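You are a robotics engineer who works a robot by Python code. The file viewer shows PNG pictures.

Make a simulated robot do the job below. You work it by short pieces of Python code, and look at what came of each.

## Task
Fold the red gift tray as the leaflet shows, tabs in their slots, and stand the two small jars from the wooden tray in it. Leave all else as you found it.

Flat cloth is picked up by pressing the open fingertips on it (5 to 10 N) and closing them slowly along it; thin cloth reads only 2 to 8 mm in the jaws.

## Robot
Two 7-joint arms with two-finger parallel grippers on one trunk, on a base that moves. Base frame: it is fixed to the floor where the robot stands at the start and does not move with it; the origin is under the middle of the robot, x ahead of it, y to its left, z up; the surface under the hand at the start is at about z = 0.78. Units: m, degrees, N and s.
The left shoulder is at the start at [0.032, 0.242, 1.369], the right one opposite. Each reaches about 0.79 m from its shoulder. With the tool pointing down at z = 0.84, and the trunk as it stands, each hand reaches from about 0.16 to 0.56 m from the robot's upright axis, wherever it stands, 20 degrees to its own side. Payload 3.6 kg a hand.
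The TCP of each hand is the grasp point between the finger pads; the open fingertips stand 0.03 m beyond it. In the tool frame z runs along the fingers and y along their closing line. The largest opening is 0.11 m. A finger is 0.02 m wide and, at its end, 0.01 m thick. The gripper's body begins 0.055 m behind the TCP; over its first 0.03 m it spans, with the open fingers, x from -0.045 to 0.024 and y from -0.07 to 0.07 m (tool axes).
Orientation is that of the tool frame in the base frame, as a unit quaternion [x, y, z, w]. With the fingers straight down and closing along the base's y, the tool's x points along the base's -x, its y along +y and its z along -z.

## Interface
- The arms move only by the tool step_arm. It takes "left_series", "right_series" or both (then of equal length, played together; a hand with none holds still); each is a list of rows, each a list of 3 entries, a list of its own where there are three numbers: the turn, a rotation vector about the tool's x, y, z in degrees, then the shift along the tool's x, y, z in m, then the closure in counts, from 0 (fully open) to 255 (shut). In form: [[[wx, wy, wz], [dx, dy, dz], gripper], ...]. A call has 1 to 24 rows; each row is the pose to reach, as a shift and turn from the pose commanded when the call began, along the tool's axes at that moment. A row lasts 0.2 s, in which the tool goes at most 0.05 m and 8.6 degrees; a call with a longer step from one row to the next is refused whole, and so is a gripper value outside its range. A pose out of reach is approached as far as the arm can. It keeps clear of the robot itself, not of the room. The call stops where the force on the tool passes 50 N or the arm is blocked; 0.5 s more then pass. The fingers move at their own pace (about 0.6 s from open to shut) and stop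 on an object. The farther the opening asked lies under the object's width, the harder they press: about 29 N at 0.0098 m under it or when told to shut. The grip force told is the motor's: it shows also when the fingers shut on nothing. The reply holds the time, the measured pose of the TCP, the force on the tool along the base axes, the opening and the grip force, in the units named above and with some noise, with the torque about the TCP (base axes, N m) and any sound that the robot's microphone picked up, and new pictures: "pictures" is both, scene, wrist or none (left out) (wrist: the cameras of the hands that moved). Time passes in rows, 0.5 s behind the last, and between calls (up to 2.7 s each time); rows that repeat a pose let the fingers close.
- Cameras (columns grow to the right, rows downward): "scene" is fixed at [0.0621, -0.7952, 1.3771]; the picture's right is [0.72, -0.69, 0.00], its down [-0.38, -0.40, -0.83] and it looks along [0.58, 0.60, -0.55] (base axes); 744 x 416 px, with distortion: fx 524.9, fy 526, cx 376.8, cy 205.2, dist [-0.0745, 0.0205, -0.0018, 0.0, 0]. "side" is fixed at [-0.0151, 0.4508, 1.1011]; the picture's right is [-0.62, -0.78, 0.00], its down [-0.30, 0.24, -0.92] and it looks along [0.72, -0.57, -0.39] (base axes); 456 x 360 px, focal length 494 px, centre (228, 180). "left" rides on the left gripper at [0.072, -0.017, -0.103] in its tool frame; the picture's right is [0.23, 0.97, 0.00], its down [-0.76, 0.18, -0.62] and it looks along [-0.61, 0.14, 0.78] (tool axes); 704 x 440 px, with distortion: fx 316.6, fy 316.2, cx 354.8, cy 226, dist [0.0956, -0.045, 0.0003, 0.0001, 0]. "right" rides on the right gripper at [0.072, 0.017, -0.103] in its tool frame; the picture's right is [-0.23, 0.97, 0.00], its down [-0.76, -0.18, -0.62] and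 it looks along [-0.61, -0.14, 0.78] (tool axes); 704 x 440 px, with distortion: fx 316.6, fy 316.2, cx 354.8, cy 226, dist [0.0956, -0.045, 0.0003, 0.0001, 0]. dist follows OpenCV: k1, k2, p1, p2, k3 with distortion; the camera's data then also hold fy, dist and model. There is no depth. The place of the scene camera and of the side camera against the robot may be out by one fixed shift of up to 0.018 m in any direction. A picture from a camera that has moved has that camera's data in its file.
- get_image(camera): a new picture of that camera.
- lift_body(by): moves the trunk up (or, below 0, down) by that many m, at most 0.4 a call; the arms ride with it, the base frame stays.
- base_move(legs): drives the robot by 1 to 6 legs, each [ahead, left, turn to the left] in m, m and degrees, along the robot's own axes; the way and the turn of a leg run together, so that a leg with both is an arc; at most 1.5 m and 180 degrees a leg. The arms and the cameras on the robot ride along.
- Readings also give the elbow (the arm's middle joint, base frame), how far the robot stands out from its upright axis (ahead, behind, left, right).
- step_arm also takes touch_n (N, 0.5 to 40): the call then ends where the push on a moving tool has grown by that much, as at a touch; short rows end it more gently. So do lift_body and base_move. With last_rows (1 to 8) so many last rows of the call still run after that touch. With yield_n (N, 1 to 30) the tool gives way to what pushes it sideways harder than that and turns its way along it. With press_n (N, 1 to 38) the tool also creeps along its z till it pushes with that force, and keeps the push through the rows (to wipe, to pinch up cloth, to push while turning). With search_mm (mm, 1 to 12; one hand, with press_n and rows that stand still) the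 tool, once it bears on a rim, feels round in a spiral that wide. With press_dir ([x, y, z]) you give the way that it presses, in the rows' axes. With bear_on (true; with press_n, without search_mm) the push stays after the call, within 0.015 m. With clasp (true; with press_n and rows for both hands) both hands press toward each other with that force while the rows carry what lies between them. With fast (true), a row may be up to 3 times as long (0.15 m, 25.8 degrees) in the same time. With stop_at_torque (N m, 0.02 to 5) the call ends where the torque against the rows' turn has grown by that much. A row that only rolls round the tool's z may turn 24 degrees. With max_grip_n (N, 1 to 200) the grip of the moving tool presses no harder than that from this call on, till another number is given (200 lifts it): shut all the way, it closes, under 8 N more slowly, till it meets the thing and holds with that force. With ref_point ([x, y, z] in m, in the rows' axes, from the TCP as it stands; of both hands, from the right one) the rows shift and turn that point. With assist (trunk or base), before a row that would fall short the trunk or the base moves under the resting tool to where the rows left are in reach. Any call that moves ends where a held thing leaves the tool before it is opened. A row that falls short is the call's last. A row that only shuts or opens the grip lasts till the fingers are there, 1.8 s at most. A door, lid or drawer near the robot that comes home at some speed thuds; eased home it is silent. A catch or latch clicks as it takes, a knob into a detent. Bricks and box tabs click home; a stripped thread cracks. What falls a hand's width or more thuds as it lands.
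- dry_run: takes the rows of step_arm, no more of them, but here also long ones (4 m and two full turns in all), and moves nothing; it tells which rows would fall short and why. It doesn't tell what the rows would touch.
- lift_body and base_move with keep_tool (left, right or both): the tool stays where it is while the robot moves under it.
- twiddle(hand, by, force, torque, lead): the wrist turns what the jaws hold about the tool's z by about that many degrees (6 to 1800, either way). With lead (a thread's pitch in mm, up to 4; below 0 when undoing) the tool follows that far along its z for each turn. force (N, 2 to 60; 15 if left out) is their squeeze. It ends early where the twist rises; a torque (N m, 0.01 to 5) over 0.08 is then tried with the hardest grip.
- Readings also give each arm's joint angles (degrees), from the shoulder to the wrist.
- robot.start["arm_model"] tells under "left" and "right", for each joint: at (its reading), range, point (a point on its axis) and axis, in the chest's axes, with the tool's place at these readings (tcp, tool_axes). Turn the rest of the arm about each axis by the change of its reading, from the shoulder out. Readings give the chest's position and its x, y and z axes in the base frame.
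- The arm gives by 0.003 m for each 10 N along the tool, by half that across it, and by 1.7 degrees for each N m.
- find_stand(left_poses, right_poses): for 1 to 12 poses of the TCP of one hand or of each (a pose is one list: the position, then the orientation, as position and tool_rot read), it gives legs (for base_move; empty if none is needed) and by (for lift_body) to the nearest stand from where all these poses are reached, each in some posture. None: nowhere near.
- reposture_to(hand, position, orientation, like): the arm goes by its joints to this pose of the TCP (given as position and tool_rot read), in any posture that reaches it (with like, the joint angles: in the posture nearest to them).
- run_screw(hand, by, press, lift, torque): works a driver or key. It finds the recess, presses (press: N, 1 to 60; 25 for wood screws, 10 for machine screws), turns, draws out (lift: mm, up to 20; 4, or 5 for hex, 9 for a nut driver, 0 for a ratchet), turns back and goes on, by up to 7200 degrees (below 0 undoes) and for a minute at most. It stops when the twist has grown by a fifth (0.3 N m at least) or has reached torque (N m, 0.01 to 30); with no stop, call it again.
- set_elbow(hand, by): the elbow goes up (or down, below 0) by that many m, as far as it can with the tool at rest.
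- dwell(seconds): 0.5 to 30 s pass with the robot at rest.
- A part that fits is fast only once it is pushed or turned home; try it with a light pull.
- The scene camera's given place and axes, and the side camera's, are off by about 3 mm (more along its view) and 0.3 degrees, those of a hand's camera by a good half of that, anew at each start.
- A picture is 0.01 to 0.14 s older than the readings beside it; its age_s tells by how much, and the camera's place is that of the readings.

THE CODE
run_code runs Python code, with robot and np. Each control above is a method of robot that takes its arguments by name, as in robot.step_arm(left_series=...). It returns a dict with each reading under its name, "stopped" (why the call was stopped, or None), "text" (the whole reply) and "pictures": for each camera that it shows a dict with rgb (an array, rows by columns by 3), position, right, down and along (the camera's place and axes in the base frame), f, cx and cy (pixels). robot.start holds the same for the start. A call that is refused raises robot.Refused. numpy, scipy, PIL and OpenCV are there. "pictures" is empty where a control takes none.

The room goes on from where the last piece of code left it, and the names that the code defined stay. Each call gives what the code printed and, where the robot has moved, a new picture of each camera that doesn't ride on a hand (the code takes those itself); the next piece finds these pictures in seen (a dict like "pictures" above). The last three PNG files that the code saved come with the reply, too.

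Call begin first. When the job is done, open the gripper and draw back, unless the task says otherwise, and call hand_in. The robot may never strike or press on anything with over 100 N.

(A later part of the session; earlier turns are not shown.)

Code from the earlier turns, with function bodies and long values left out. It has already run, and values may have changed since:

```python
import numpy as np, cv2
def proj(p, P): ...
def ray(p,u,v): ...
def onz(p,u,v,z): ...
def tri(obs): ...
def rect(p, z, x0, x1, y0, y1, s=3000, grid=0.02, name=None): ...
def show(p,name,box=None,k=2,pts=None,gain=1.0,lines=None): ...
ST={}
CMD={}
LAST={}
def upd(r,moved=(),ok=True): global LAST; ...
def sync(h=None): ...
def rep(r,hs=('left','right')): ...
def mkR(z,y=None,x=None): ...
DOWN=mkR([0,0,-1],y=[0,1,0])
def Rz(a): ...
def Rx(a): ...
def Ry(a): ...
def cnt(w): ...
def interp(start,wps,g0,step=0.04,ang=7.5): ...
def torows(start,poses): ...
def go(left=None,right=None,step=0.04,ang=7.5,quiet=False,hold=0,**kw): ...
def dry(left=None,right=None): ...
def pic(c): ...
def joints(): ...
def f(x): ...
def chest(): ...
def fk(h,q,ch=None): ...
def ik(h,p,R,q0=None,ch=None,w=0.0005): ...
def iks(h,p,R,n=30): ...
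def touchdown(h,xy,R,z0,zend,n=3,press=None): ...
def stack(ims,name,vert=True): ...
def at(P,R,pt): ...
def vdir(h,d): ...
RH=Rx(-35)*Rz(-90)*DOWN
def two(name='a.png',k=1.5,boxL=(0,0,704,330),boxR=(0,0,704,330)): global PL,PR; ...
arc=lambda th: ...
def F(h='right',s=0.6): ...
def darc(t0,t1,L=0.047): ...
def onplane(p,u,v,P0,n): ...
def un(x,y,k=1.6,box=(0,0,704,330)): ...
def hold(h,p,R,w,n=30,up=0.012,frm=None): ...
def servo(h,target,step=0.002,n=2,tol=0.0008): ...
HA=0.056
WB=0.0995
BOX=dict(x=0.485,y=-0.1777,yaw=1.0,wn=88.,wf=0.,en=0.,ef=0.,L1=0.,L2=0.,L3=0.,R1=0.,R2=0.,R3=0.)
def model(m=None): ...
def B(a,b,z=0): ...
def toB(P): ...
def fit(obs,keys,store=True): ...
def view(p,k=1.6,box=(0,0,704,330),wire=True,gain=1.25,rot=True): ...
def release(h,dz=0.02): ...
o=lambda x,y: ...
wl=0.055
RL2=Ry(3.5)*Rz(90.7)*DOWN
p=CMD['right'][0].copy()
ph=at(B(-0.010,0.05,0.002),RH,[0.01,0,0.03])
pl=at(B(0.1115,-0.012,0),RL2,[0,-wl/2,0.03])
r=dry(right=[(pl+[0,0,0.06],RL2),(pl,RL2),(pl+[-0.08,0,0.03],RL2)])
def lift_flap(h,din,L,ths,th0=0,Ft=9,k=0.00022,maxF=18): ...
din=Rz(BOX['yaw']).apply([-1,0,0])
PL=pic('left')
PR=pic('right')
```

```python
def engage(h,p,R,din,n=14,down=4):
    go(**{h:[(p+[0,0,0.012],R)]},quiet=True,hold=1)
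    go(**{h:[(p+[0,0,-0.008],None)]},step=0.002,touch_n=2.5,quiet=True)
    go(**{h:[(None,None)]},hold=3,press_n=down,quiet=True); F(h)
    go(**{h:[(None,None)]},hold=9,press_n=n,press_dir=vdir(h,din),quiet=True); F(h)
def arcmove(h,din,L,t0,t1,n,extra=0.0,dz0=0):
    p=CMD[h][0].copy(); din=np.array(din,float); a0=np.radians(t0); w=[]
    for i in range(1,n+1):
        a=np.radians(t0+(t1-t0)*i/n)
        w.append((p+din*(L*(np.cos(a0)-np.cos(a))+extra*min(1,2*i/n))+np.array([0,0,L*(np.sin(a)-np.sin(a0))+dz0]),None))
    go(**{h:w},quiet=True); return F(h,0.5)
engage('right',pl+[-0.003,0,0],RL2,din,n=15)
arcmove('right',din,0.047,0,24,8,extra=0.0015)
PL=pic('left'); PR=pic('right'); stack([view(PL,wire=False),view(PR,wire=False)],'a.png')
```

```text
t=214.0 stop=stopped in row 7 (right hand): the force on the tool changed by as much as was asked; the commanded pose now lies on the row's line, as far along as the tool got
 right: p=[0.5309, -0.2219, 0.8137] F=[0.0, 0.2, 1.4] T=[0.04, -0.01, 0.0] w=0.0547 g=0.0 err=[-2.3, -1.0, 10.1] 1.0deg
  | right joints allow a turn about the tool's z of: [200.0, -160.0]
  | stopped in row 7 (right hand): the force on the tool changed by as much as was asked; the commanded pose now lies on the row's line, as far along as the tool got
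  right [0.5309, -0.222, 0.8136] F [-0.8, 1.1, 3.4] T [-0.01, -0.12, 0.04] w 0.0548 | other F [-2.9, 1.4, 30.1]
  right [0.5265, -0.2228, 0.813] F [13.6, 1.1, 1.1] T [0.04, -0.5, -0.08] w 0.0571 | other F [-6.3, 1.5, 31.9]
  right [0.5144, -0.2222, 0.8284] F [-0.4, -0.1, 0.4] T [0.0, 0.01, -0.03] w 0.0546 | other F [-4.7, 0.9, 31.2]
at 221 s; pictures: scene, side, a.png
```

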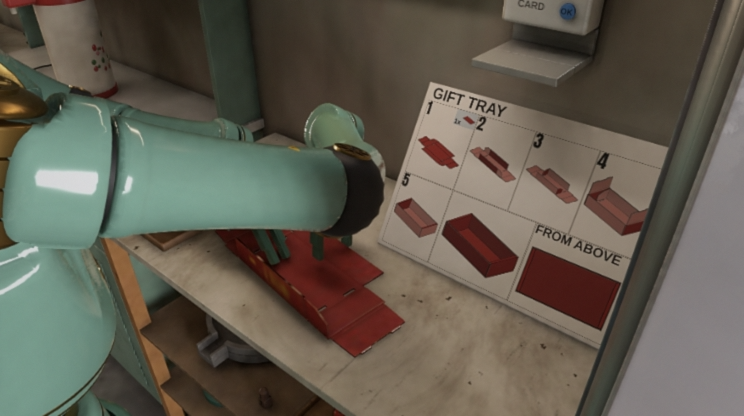

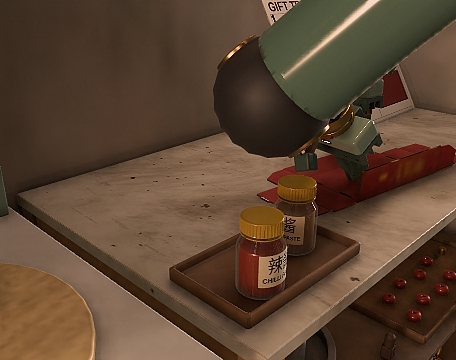

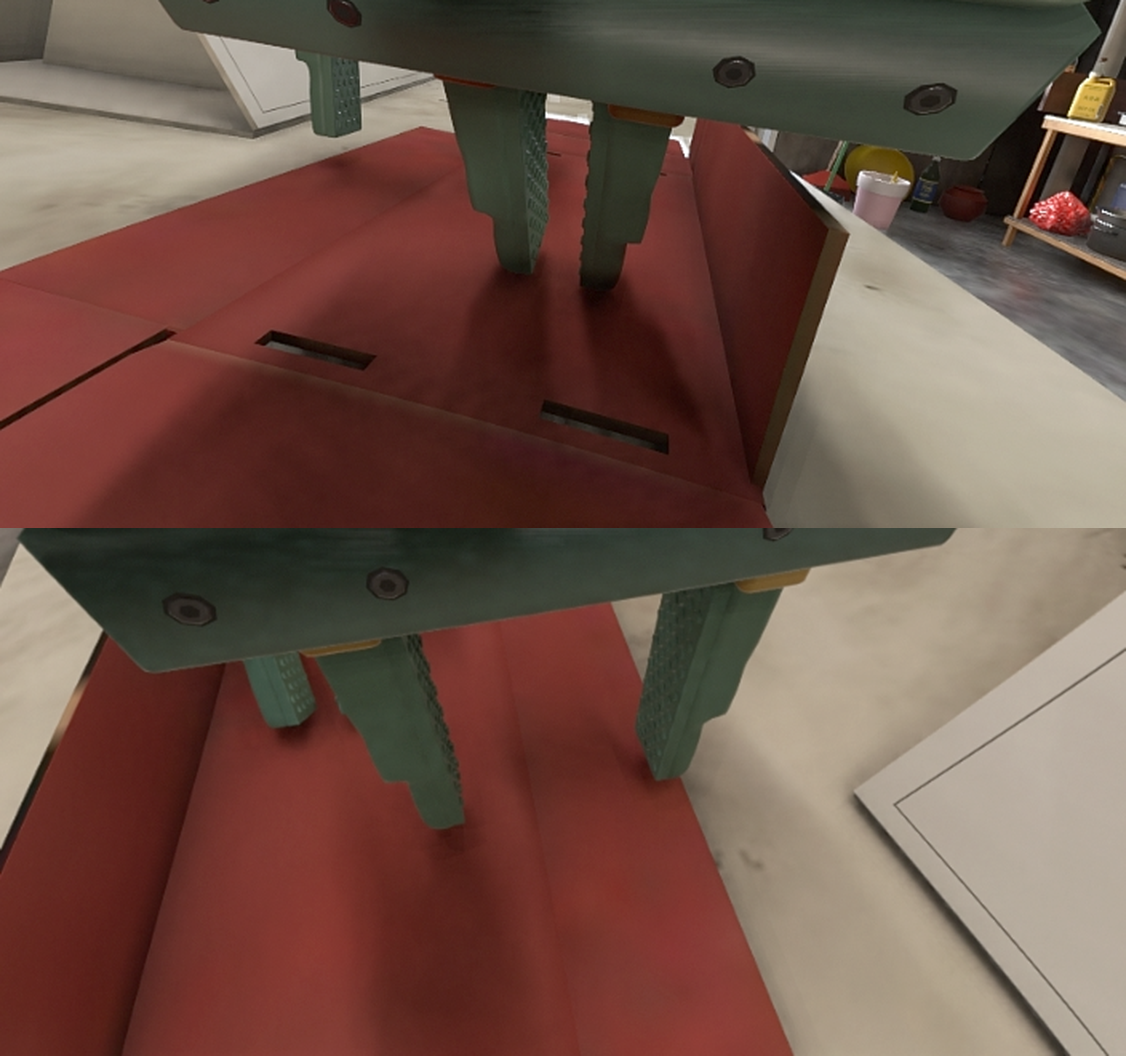

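```python
view(PL,k=3,box=(330,60,704,290),wire=False,gain=1.5).save('b.png')
o=un
fit([(PL,'sfLoo',o(254,343)),(PL,'sfLio',o(363,369)),(PL,'sfLii',o(378,355)),(PL,'sfLoi',o(271,331)),(PL,'snLii',o(543,400)),(PL,'snLoi',o(668,434)),(PL,'snLoo',o(669,453)),(PL,'snLio',o(540,418)),(PL,'wnL1',o(828,229)),(PL,'wfR1',o(421,127)),(PL,'bnR',o(692,175))],['x','y','yaw','wn'])
stack([view(PL),view(PR)],'a.png')
```

```text
{'x': 0.4457, 'y': -0.2085, 'yaw': -1.4053, 'wn': 90.319} res [0.9, -0.1, 1.0, -0.6, 1.9, -0.1, 0.3, 0.7, -1.9, 0.5, -0.8, 0.4, -0.4, -0.4, -0.1, 0.7, -0.6, 3.5, -1.1, 0.2, -1.2, 0.5]
at 221 s; pictures: b.png, a.png
```

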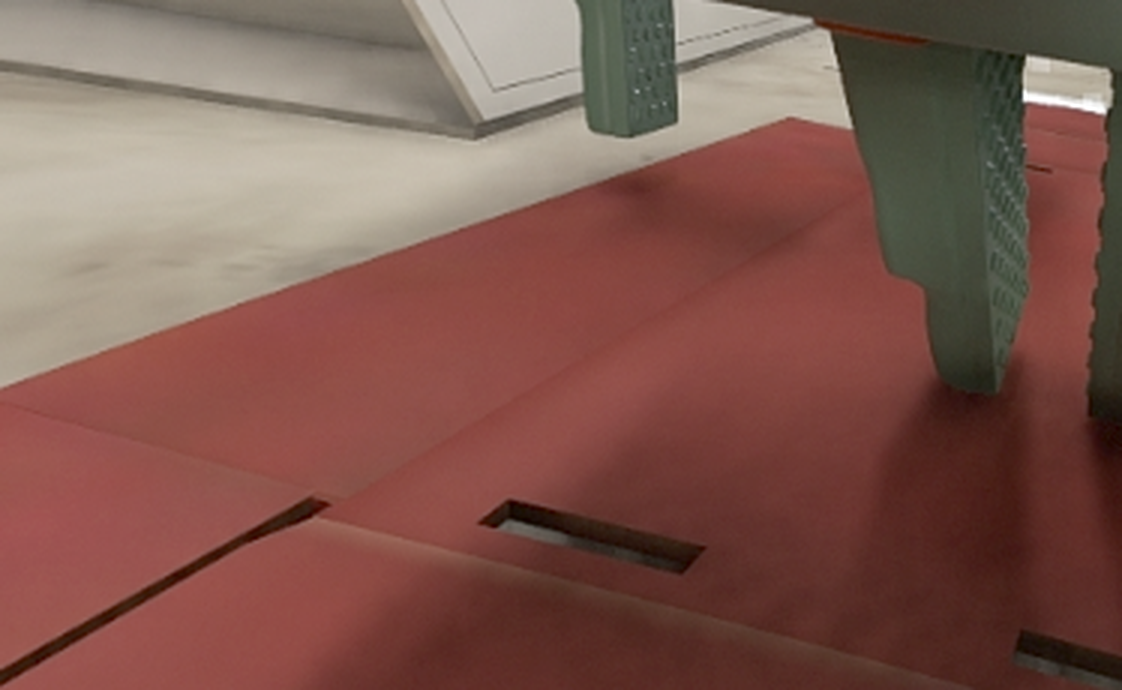

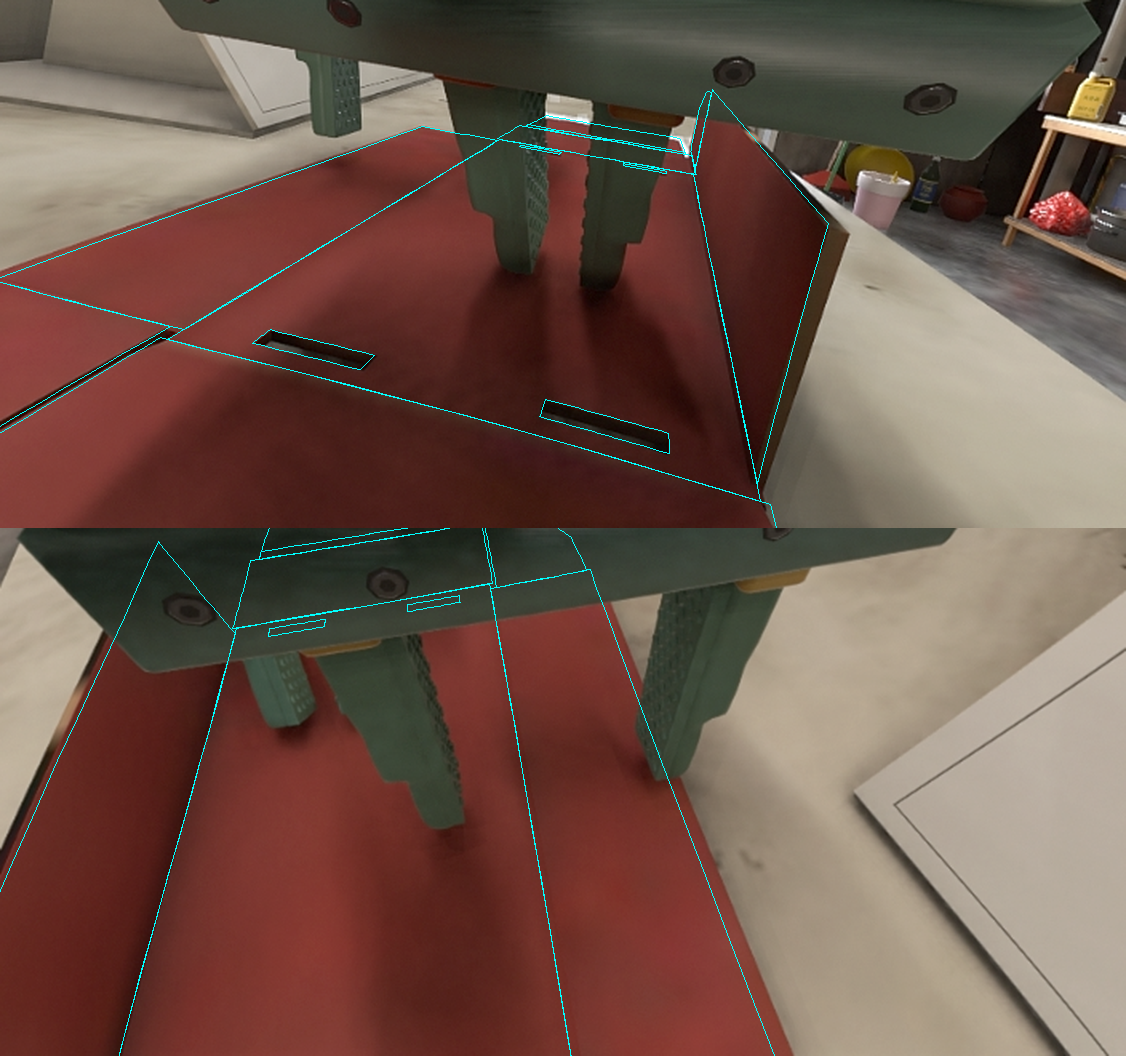

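```python
sync('right'); go(right=[(CMD['right'][0]+[0,-0.02,0.03],None)],quiet=True)
release('left',0.012)
RH=Rx(-40)*Rz(-90)*DOWN
ph=at(B(-0.008,0.032,0.002),RH,[0.01,0,0.03])
hold('left',ph,RH,0.03,37)
wl=0.085; RL2=Ry(2.6)*Rz(90+BOX['yaw'])*DOWN
pl=at(B(0.109,-0.014,0),RL2,[0,-wl/2,0.03])
sync('right')
r=dry(right=[(pl+[0,0,0.04],RL2),(pl,RL2),(pl+[-0.02,0,0.03],RL2)])
din=Rz(BOX['yaw']).apply([-1,0,0])
if 'every row' in r['text']:
    go(right=[(pl+[0,-0.01,0.03],RL2,cnt(wl))],hold=2); sync('right')
    engage('right',pl,RL2,din,n=11,down=8)
    print((ST['right'][1]*(Rz(90+BOX['yaw'])*DOWN).inv()).as_rotvec(degrees=True))
PL=pic('left'); PR=pic('right'); stack([view(PL,wire=False),view(PR,wire=False)],'a.png')
```

```text
t=226.5 stop=stopped in row 8 (left hand): the force on the tool changed by as much as was asked; the commanded pose now lies on the row's line, as far along as the tool got
 left: p=[0.44, -0.1643, 0.8118] F=[-1.5, -0.3, 2.0] T=[-0.03, -0.02, -0.05] w=0.0305 g=0.1 err=[1.5, 0.4, 8.4] 0.4deg
  | left joints allow a turn about the tool's z of: [140.0, -190.0]
  | stopped in row 8 (left hand): the force on the tool changed by as much as was asked; the commanded pose now lies on the row's line, as far along as the tool got
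t=228.1 stop=None
 left: p=[0.4413, -0.164, 0.8109] F=[-2.9, 5.3, 38.0] T=[-0.33, 0.08, -0.14] w=0.0305 g=0.0 err=[1.3, 0.3, -0.9] 1.5deg
  | left joints allow a turn about the tool's z of: [140.0, -200.0]
every row is in reach
t=228.9 stop=None
 right: p=[0.5126, -0.2358, 0.8445] F=[-1.1, 0.1, 0.1] T=[-0.01, -0.01, -0.01] w=0.0848 g=0.0 err=[-0.6, -1.7, 2.6] 0.3deg
  | right joints allow a turn about the tool's z of: [190.0, -170.0]
t=231.7 stop=stopped in row 7 (right hand): the force on the tool changed by as much as was asked; the commanded pose now lies on the row's line, as far along as the tool got
 right: p=[0.5132, -0.2236, 0.8122] F=[-0.3, 0.0, 1.5] T=[-0.01, -0.03, -0.05] w=0.0845 g=0.0 err=[-0.0, 0.5, 8.3] 0.5deg
  | right joints allow a turn about the tool's z of: [180.0, -170.0]
  | stopped in row 7 (right hand): the force on the tool changed by as much as was asked; the commanded pose now lies on the row's line, as far along as the tool got
  right [0.5127, -0.2222, 0.8117] F [-1.5, -2.6, 7.0] T [0.0, -0.34, -0.08] w 0.0843 | other F [-0.4, 4.7, 36.1]
  right [0.5096, -0.2223, 0.8113] F [12.3, -0.7, 5.1] T [0.07, -0.34, 0.02] w 0.0861 | other F [-3.4, 5.2, 37.7]
[-0.22219041  1.70437729 -0.37742339]
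at 236 s; pictures: scene, side, a.png
```

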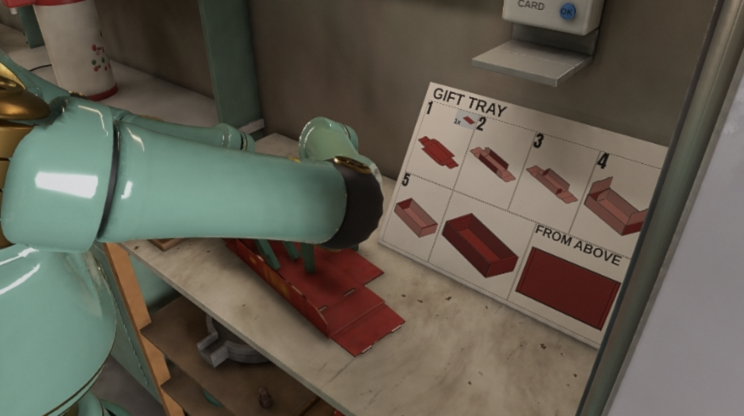

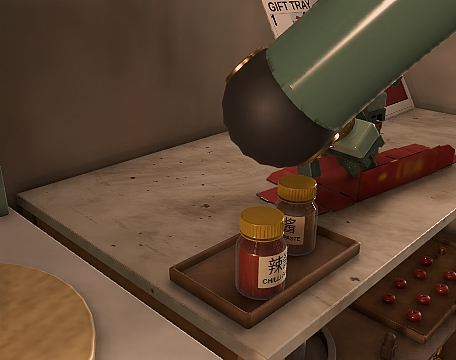

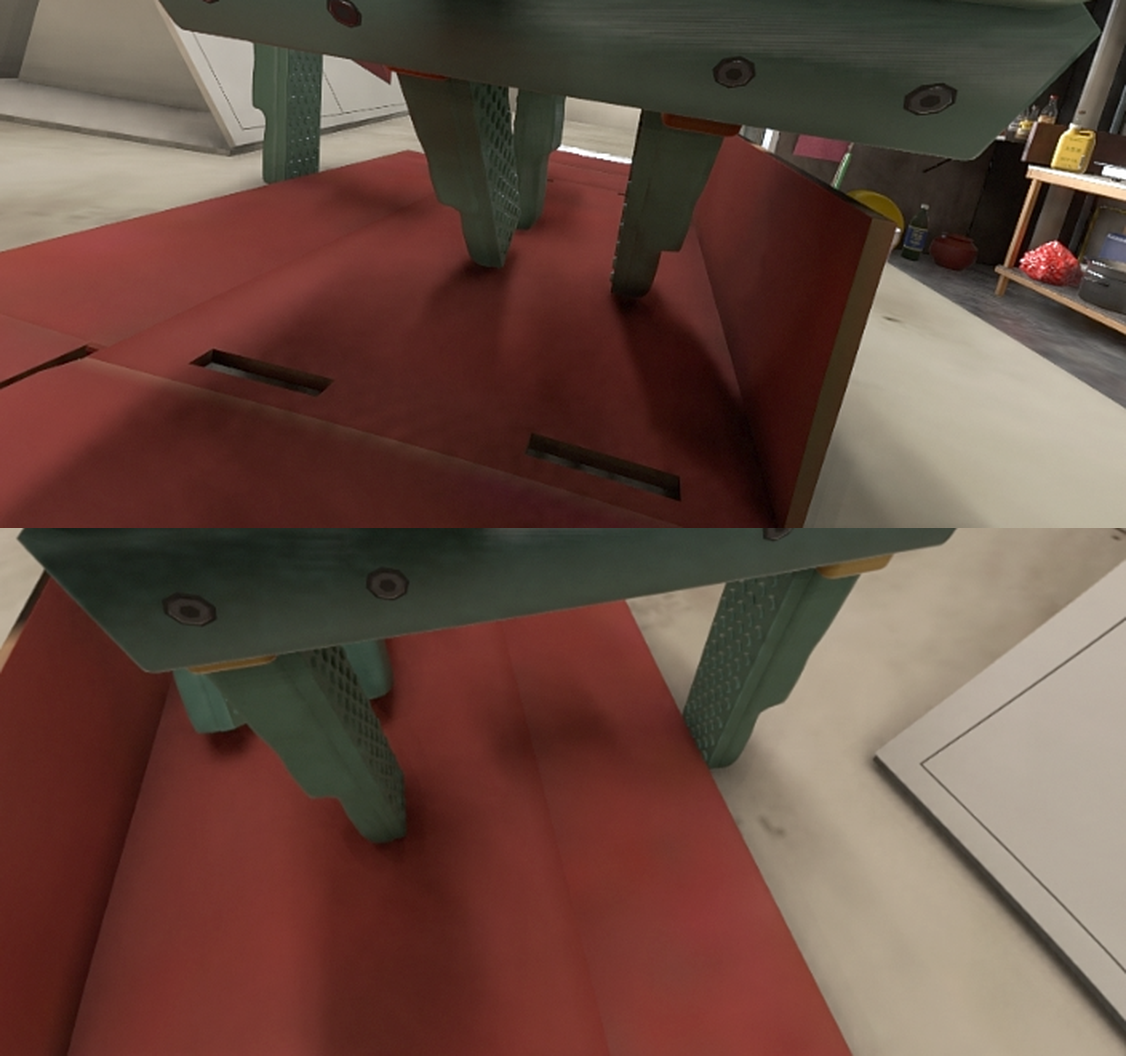

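```python
def lift_flap(h,din,L,th_end,z0,Ft=13,k=0.00025,ds=0.003,maxF=22,minF=1.5,nmax=20):
    din=np.array(din,float); up=np.array([0,0,1.])
    for i in range(nmax):
        a0=np.arcsin(np.clip((ST[h][0][2]-z0)/L,0,0.99))
        if np.degrees(a0)>=th_end: return True
        f_=np.array(LAST[h+'_force']); u=-din*np.cos(a0)+up*np.sin(a0); Fr=f_@u
        corr=np.clip((Ft-Fr)*k,-0.001,0.0012); a1=a0+ds/L
        d=din*L*(np.cos(a0)-np.cos(a1))+up*L*(np.sin(a1)-np.sin(a0))-u*corr
        go(**{h:[(CMD[h][0]+d,None)]},step=0.0018,quiet=True)
        print(f'{np.degrees(a1):.0f}',end=''); r=F(h,0.5); f_=np.array(r[h+'_force'])
        if np.linalg.norm(f_)>maxF or np.linalg.norm(f_)<minF: print('break'); return False
z0=ST['right'][0][2]
ok=lift_flap('right',din,0.047,40,z0,Ft=13)
PL=pic('left'); PR=pic('right'); stack([view(PL,wire=False),view(PR,wire=False)],'a.png')
```

```text
4  right [0.51, -0.2244, 0.812] F [12.0, 1.2, -0.5] T [0.08, -0.34, 0.04] w 0.0868 | other F [-4.8, 5.2, 37.3]
5  right [0.5086, -0.2224, 0.8141] F [10.5, 0.6, -1.8] T [0.06, -0.27, 0.03] w 0.0865 | other F [-5.2, 5.8, 38.7]
7  right [0.5093, -0.2248, 0.8185] F [12.7, 1.5, -0.8] T [0.06, -0.32, 0.08] w 0.087 | other F [-4.1, 4.9, 38.1]
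12  right [0.5082, -0.2231, 0.8218] F [13.5, 1.3, -1.4] T [0.02, -0.32, 0.04] w 0.0868 | other F [-4.4, 5.4, 38.9]
17  right [0.508, -0.2232, 0.8232] F [14.2, 0.5, -1.6] T [0.03, -0.37, 0.03] w 0.0872 | other F [-4.7, 5.5, 39.0]
18  right [0.5074, -0.2246, 0.826] F [11.7, 0.7, -1.9] T [0.02, -0.26, 0.04] w 0.0863 | other F [-4.9, 4.7, 38.1]
22  right [0.5066, -0.2236, 0.8291] F [12.8, -0.2, -0.8] T [0.04, -0.34, -0.03] w 0.0866 | other F [-5.4, 5.3, 39.6]
26  right [0.5048, -0.2241, 0.8321] F [14.7, -1.2, 0.2] T [0.02, -0.44, 0.0] w 0.0867 | other F [-6.0, 5.4, 38.9]
30  right [0.5026, -0.2245, 0.836] F [11.4, -1.1, 1.5] T [-0.01, -0.41, 0.02] w 0.0868 | other F [-4.6, 5.0, 38.3]
35  right [0.5016, -0.2231, 0.8375] F [10.8, 0.6, 1.4] T [-0.03, -0.35, -0.02] w 0.087 | other F [-5.6, 4.9, 37.9]
38  right [0.4996, -0.2252, 0.8402] F [12.6, -1.7, 3.7] T [-0.08, -0.56, -0.02] w 0.0871 | other F [-5.4, 4.1, 38.1]
42  right [0.4967, -0.2236, 0.8437] F [11.8, -1.4, 2.9] T [-0.09, -0.49, 0.0] w 0.0865 | other F [-4.0, 4.4, 37.1]
at 250 s; pictures: scene, side, a.png
```

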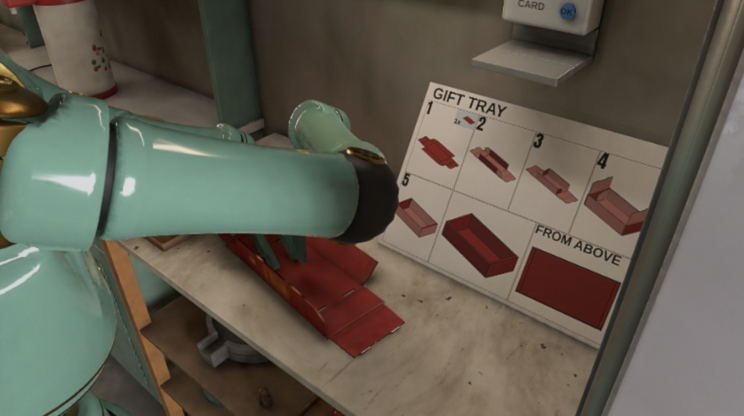

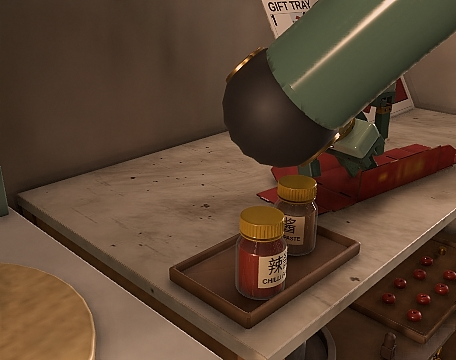

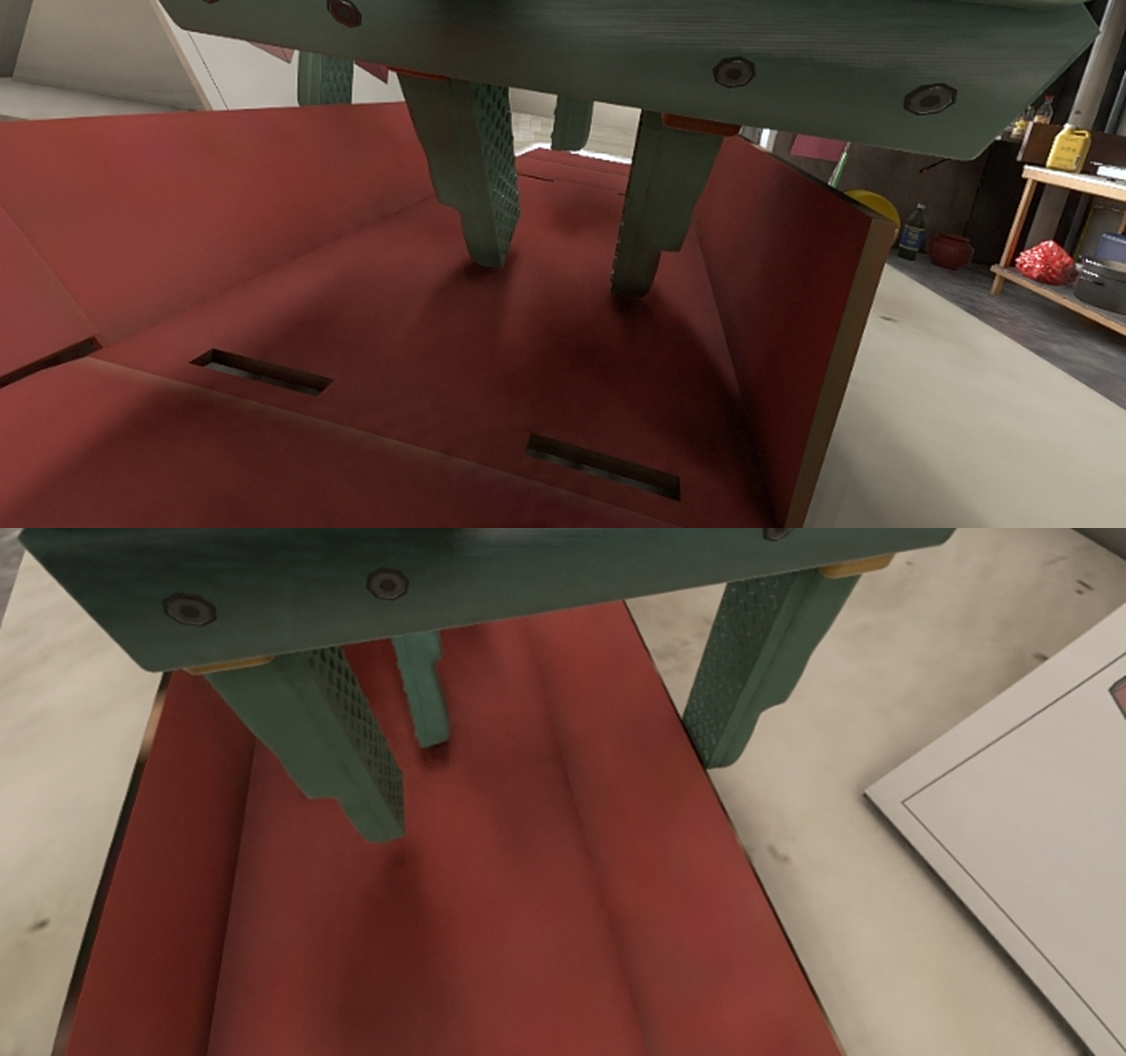

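```python
p=CMD['right'][0].copy()
go(right=[(p+din*0.003+[0,0,0.002],None),(p+din*0.008+[0,0,0.003],None)],step=0.0015,quiet=True); F()
go(right=[(p+din*0.027+[0,0,0.001],None)],step=0.002,quiet=True); F()
go(right=[(p+din*(-0.002)+[0,0,0.0],None)],step=0.004,quiet=True); F(); sync('right')
go(right=[(CMD['right'][0]+[0.018,-0.012,0.0],None,cnt(0.05))],step=0.003,hold=2); sync('right')
release('left',0.010)
RH=Rx(-35)*Rz(-90)*DOWN
ph=at(B(-0.014,0.045,0.002),RH,[0.01,0,0.03])
hold('left',ph,RH,0.012,30)
PL=pic('left'); PR=pic('right'); BOX['wf']=50; stack([view(PL),view(PR)],'a.png')
```

```text
right [0.4907, -0.2227, 0.8478] F [13.3, -2.3, 9.9] T [-0.08, -0.81, 0.0] w 0.0871 | other F [-5.6, 3.7, 38.3]
  right [0.4674, -0.2209, 0.8439] F [3.7, 0.4, 2.5] T [-0.02, -0.15, 0.01] w 0.0855 | other F [-4.0, 4.4, 37.2]
  right [0.4934, -0.2226, 0.8406] F [0.1, 0.1, 0.0] T [0.0, -0.04, 0.01] w 0.0849 | other F [-4.6, 3.4, 37.4]
t=259.9 stop=None
 right: p=[0.5106, -0.2348, 0.841] F=[-0.9, -0.3, 0.8] T=[0.0, 0.0, 0.01] w=0.0499 g=0.0 err=[-0.8, -0.2, 0.4] 0.3deg
  | right joints allow a turn about the tool's z of: [170.0, -170.0]
t=264.3 stop=stopped in row 7 (left hand): the force on the tool changed by as much as was asked; the commanded pose now lies on the row's line, as far along as the tool got
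 left: p=[0.4329, -0.1543, 0.8136] F=[-0.1, -0.1, 2.1] T=[-0.02, 0.03, -0.02] w=0.0126 g=0.6 err=[0.1, -0.1, 9.3] 0.1deg
  | left joints allow a turn about the tool's z of: [150.0, -190.0]
  | stopped in row 7 (left hand): the force on the tool changed by as much as was asked; the commanded pose now lies on the row's line, as far along as the tool got
t=266.0 stop=None
 left: p=[0.4337, -0.1536, 0.8127] F=[-4.9, 5.3, 28.6] T=[-0.09, 0.16, -0.08] w=0.0126 g=0.6 err=[0.8, 0.7, -0.9] 1.0deg
  | left joints allow a turn about the tool's z of: [150.0, -190.0]
at 266 s; pictures: scene, side, a.png
```

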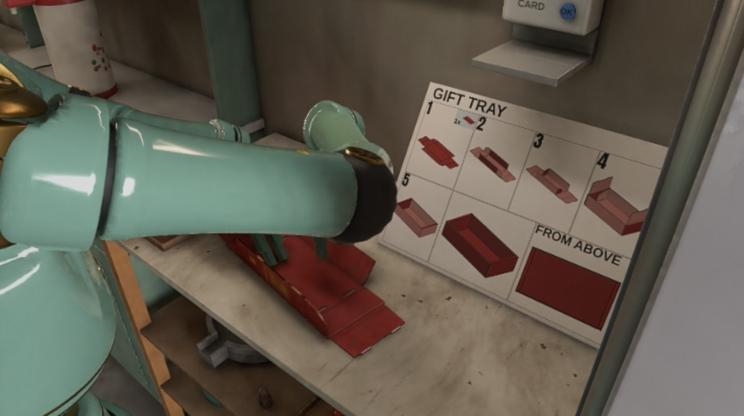

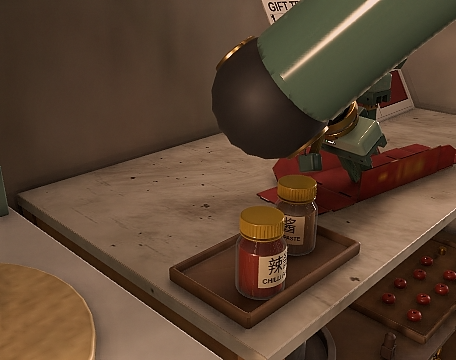

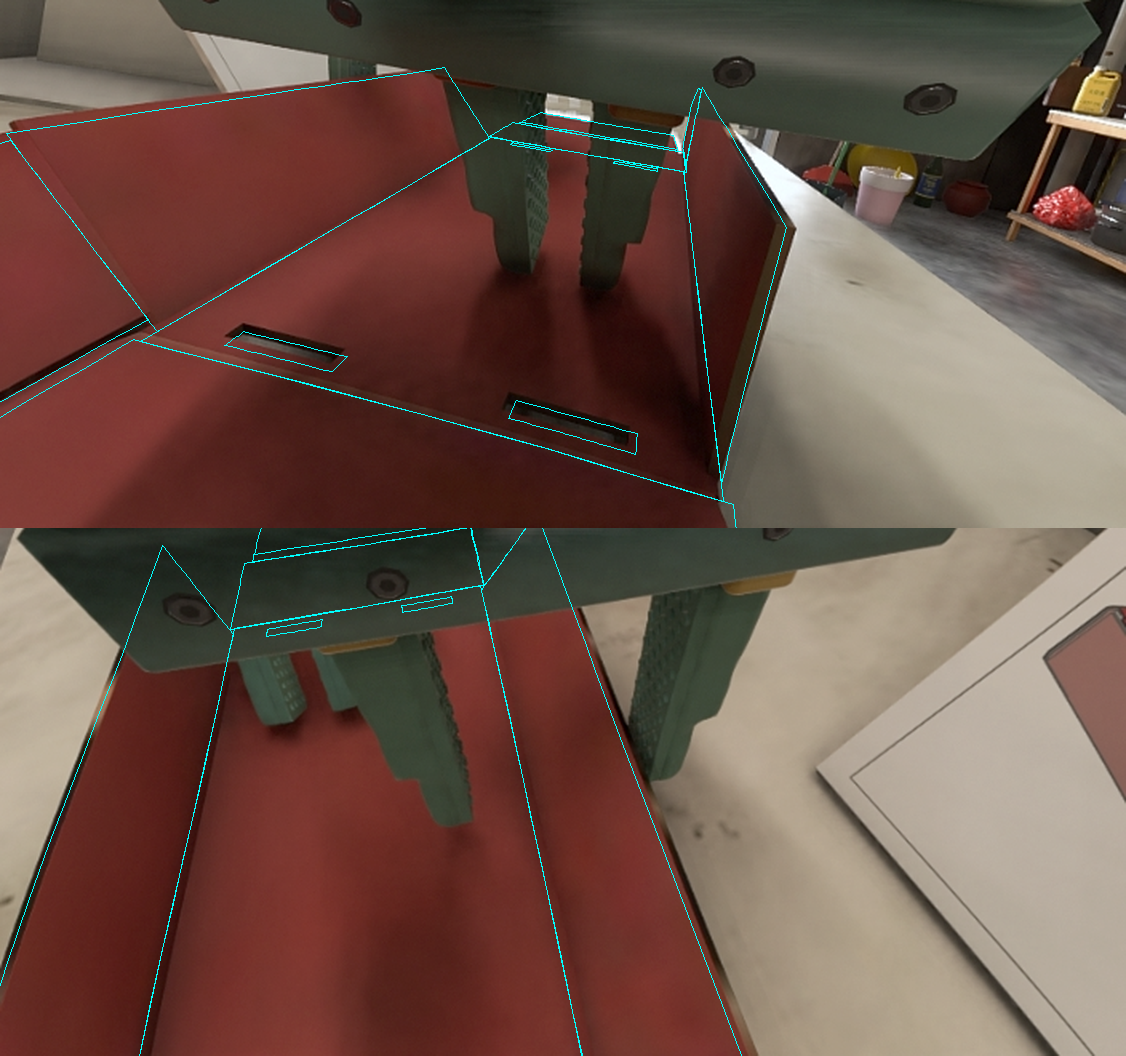

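```python
servo('right',[0.490,-0.232,0.8435],step=0.003,n=1); F()
servo('right',[0.470,-0.232,0.8430],step=0.003,n=1); F()
servo('right',[0.4605,-0.232,0.8426],step=0.002,n=2); F()
PA=pic('left')
go(right=[(CMD['right'][0]+[0.033,0,0.0],None)],step=0.004,quiet=True); F(s=1.5)
BOX['wf']=90
PL=pic('left'); PR=pic('right'); stack([view(PL),view(PR)],'a.png')
```

```text
right [0.4917, -0.2317, 0.8444] F [3.3, 0.3, 2.5] T [0.01, -0.12, -0.06] w 0.0502 | other F [-4.7, 4.8, 29.8]
  right [0.4703, -0.2314, 0.8436] F [6.2, 1.7, 0.5] T [0.08, -0.19, 0.03] w 0.0505 | other F [-2.8, 3.3, 30.8]
  right [0.4606, -0.2342, 0.8421] F [6.7, -0.9, 0.6] T [-0.01, -0.23, -0.08] w 0.0506 | other F [-4.6, 3.5, 29.4]
  right [0.4901, -0.2324, 0.8413] F [0.3, 0.6, -0.6] T [0.0, 0.01, 0.0] w 0.0496 | other F [-3.1, 4.0, 29.5]
at 277 s; pictures: scene, side, a.png
```

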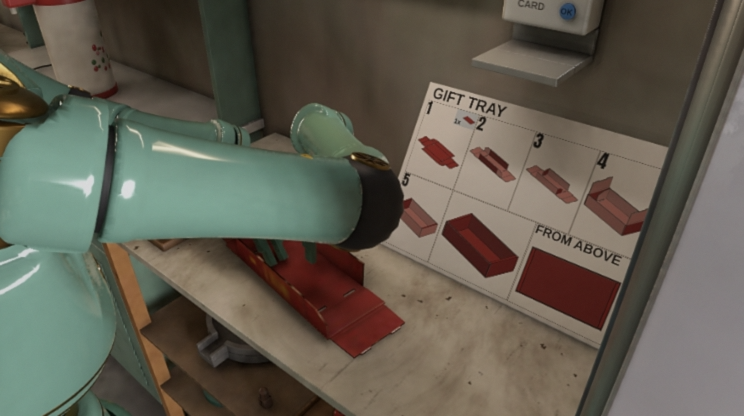

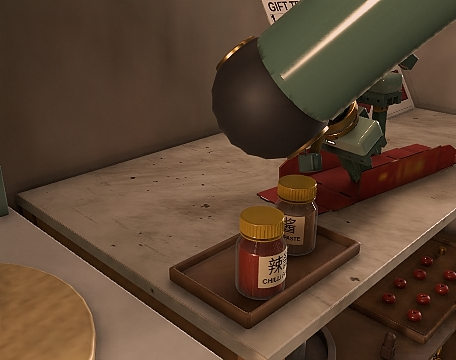

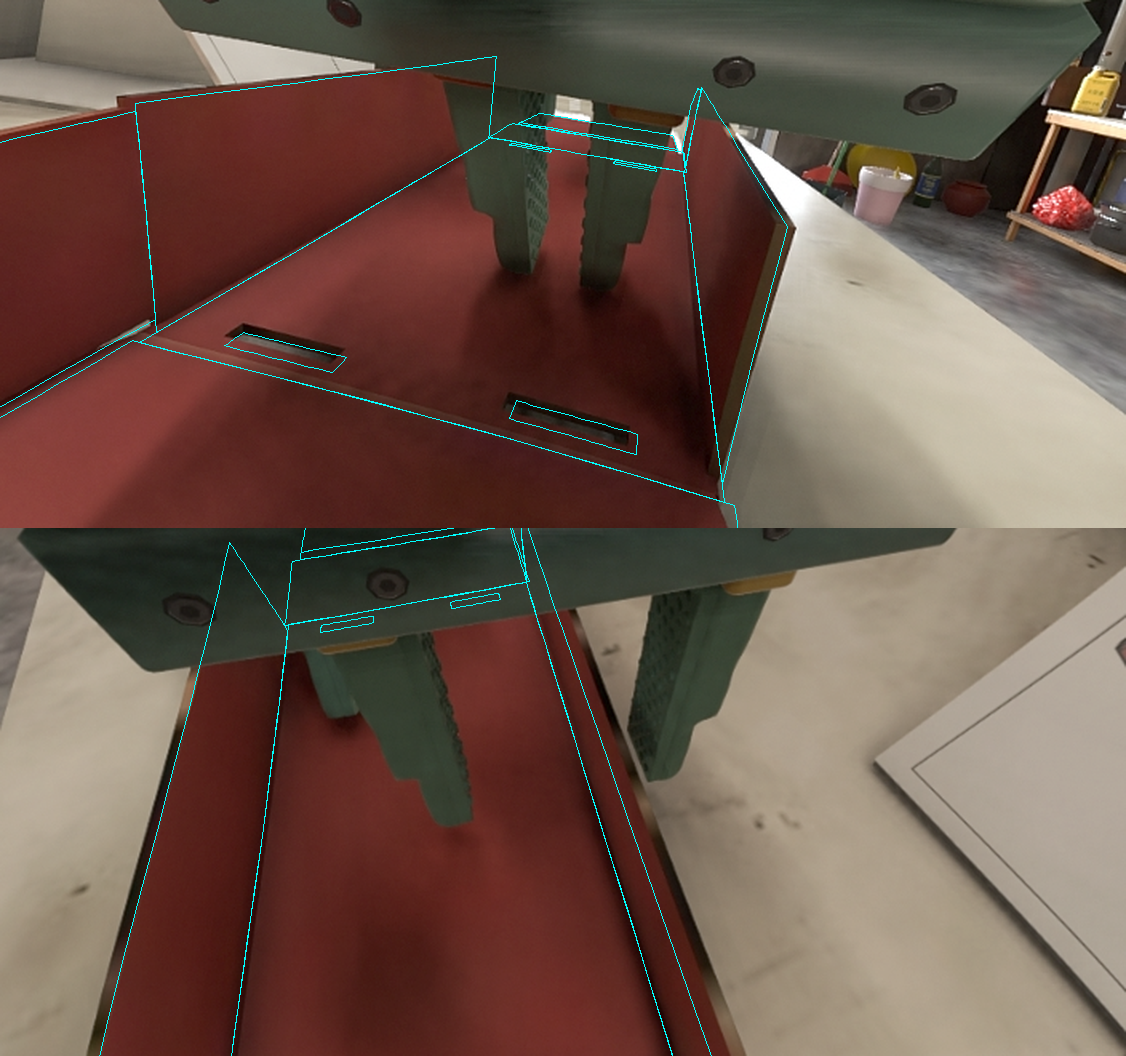

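```python
fit([(PL,'sfLoo',o(224,336)),(PL,'sfLio',o(330,363)),(PL,'sfLii',o(344,349)),(PL,'sfLoi',o(243,323)),(PL,'snLii',o(508,393)),(PL,'snLoi',o(628,427)),(PL,'snLoo',o(629,446)),(PL,'wnL1',o(776,220)),(PL,'wfL1',o(118,97)),(PL,'bnR',o(684,172))],['x','y','yaw','wn','wf'])
servo('right',[0.470,-0.232,0.8426],step=0.004,n=1)
servo('right',[0.4582,-0.232,0.8423],step=0.002,n=2); F()
go(right=[(CMD['right'][0]+[0.033,0,0.0],None)],step=0.004,quiet=True); F(s=1.5)
PL=pic('left'); PR=pic('right'); stack([view(PL),view(PR)],'a.png')
```

```text
{'x': 0.4466, 'y': -0.2103, 'yaw': -2.0288, 'wn': 89.5672, 'wf': 84.5741} res [-0.6, -0.8, 0.3, -0.5, -0.3, -0.4, -0.5, -1.0, -1.0, 0.2, -0.0, 0.7, 1.9, 0.3, 0.2, -1.1, -0.0, 0.0, -0.2, 0.4]
  right [0.4579, -0.2321, 0.8424] F [4.7, 2.2, 1.9] T [0.02, -0.2, 0.02] w 0.0505 | other F [-2.9, 3.4, 29.9]
  right [0.4894, -0.2311, 0.8403] F [-0.5, 0.2, 0.5] T [0.0, -0.01, -0.01] w 0.0496 | other F [-2.7, 2.5, 28.4]
at 285 s; pictures: scene, side, a.png
```

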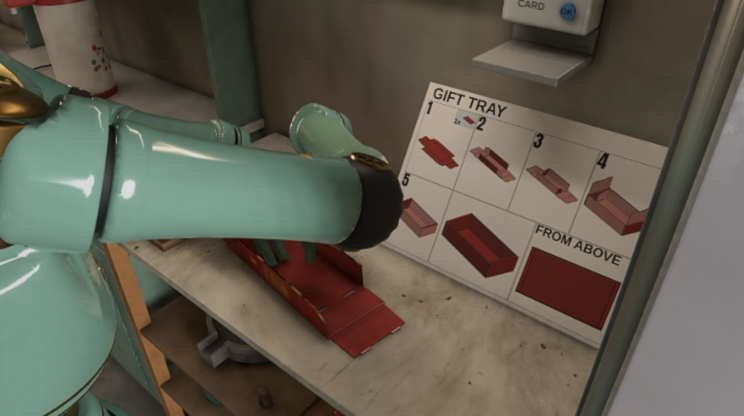

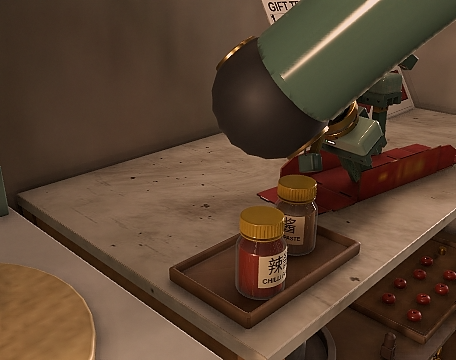

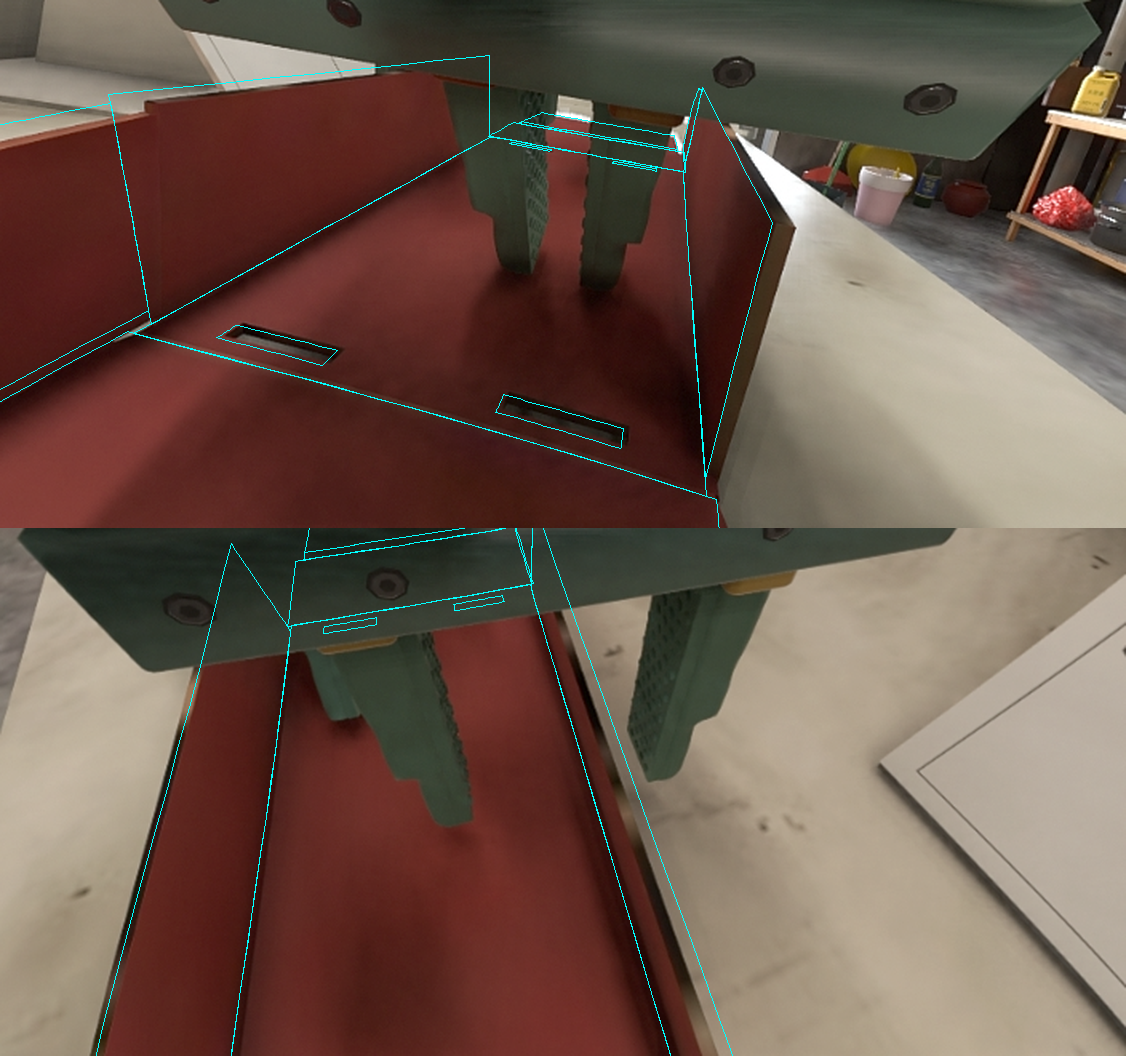

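```python
fit([(PL,'wfL1',o(147,101))],['wf'])
def ear_pt(sa,e,rc=0.029,z=0.029,gap=0.0025):
    e=np.radians(e); v=np.array([np.sin(e),-np.cos(e)]); n=np.array([-np.cos(e),-np.sin(e)])
    c=np.array([-HA,-WB])+rc*v+(0.01*(abs(np.cos(e))+abs(np.sin(e)))+gap)*n
    c=c*(-sa)
    return B(c[0],c[1],z+0.03)
sync('right')
RE=Rz(90+BOX['yaw'])*DOWN
p0=ear_pt(-1,0,gap=0.009)
go(right=[(CMD['right'][0]+[0,0,0.045],None),(p0+[0,0,0.045],RE,cnt(0.001)),(p0+[0,0,0.01],RE)],hold=1)
servo('right',p0,step=0.004)
PR=pic('right'); a=view(PR)
off=CMD['right'][0]-ST['right'][0]; print(off)
go(right=[(ear_pt(-1,e)+off,None) for e in range(0,121,8)],step=0.005,hold=1); F()
PA=pic('right'); b=view(PA,wire=False); stack([a,b],'a.png')
```

```text
{'wf': 94.2109} res [0.1, -0.4]
t=287.2 stop=None
 right: p=[0.3652, -0.3377, 0.8534] F=[0.6, 0.6, 0.2] T=[0.02, -0.01, -0.03] w=0.0 g=21.0 err=[-1.9, -1.6, 4.4] 0.2deg
  | right joints allow a turn about the tool's z of: [150.0, -190.0]
[-0.00100637  0.00210706  0.0003    ]
t=293.9 stop=None
 right: p=[0.4209, -0.3155, 0.8392] F=[-8.4, -20.5, 4.8] T=[-0.59, 0.18, -0.11] w=0.0 g=20.4 err=[1.6, -9.2, -0.1] 1.8deg
  | right joints allow a turn about the tool's z of: [160.0, -180.0]
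  right [0.4185, -0.312, 0.8402] F [-8.3, -15.7, 4.0] T [-0.44, 0.26, -0.08] w 0.0 | other F [9.8, 15.2, 30.6]
at 294 s; pictures: scene, side, a.png
```

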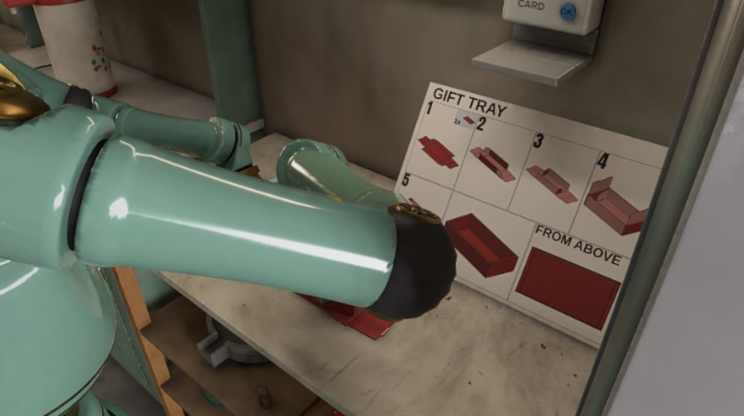

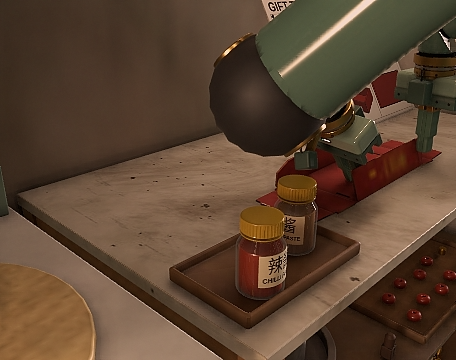

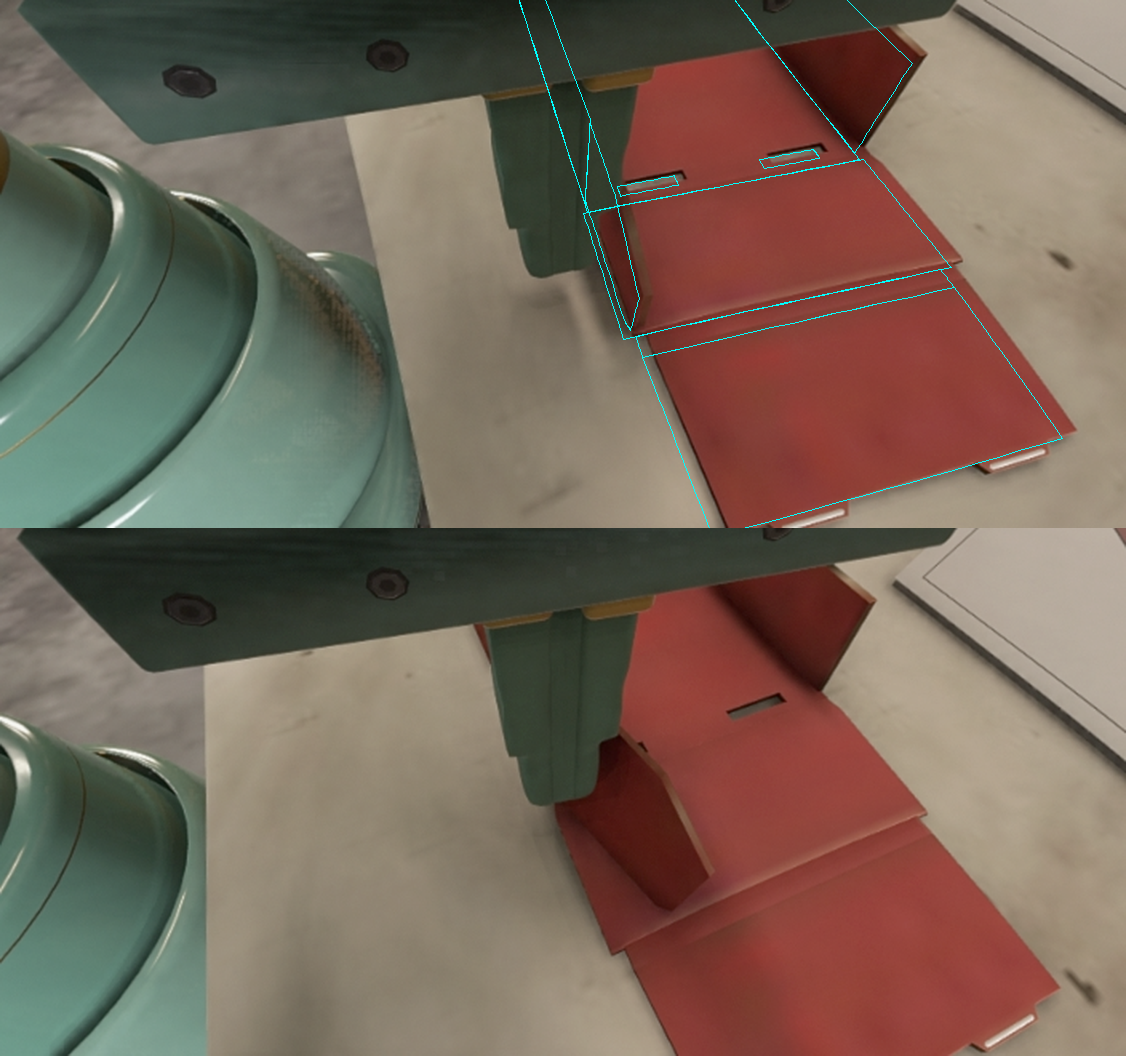

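```python
PL0=pic('left')
p=CMD['right'][0].copy()
go(right=[(p+[-0.008,-0.014,0],None)],step=0.003,quiet=True); F(); sync('right')
go(right=[(CMD['right'][0]+[-0.02,-0.012,0.0],None)],step=0.004,quiet=True); F(); sync('right')
go(right=[(CMD['right'][0]+[0,0,0.05],None),([0.44,-0.33,0.90],None,0)],step=0.02,hold=2)
PL=pic('left'); PR=pic('right'); stack([view(PL0,wire=False),view(PL,wire=False)],'a.png'); view(PR,k=2,wire=False).save('b.png')
```

```text
right [0.4106, -0.3215, 0.8397] F [-0.7, 0.0, 0.0] T [-0.01, 0.02, 0.0] w 0.0 | other F [8.1, 6.1, 30.4]
  right [0.3909, -0.3338, 0.8407] F [0.4, -0.7, -0.6] T [0.0, 0.01, -0.04] w 0.0 | other F [6.6, 7.0, 30.4]
t=301.0 stop=None
 right: p=[0.4409, -0.3303, 0.898] F=[-0.4, -0.4, 0.5] T=[0.03, -0.02, 0.01] w=0.1102 g=0.1 err=[0.9, -0.3, -2.0] 0.2deg
  | right joints allow a turn about the tool's z of: [160.0, -190.0]
at 301 s; pictures: scene, side, a.png, b.png
```

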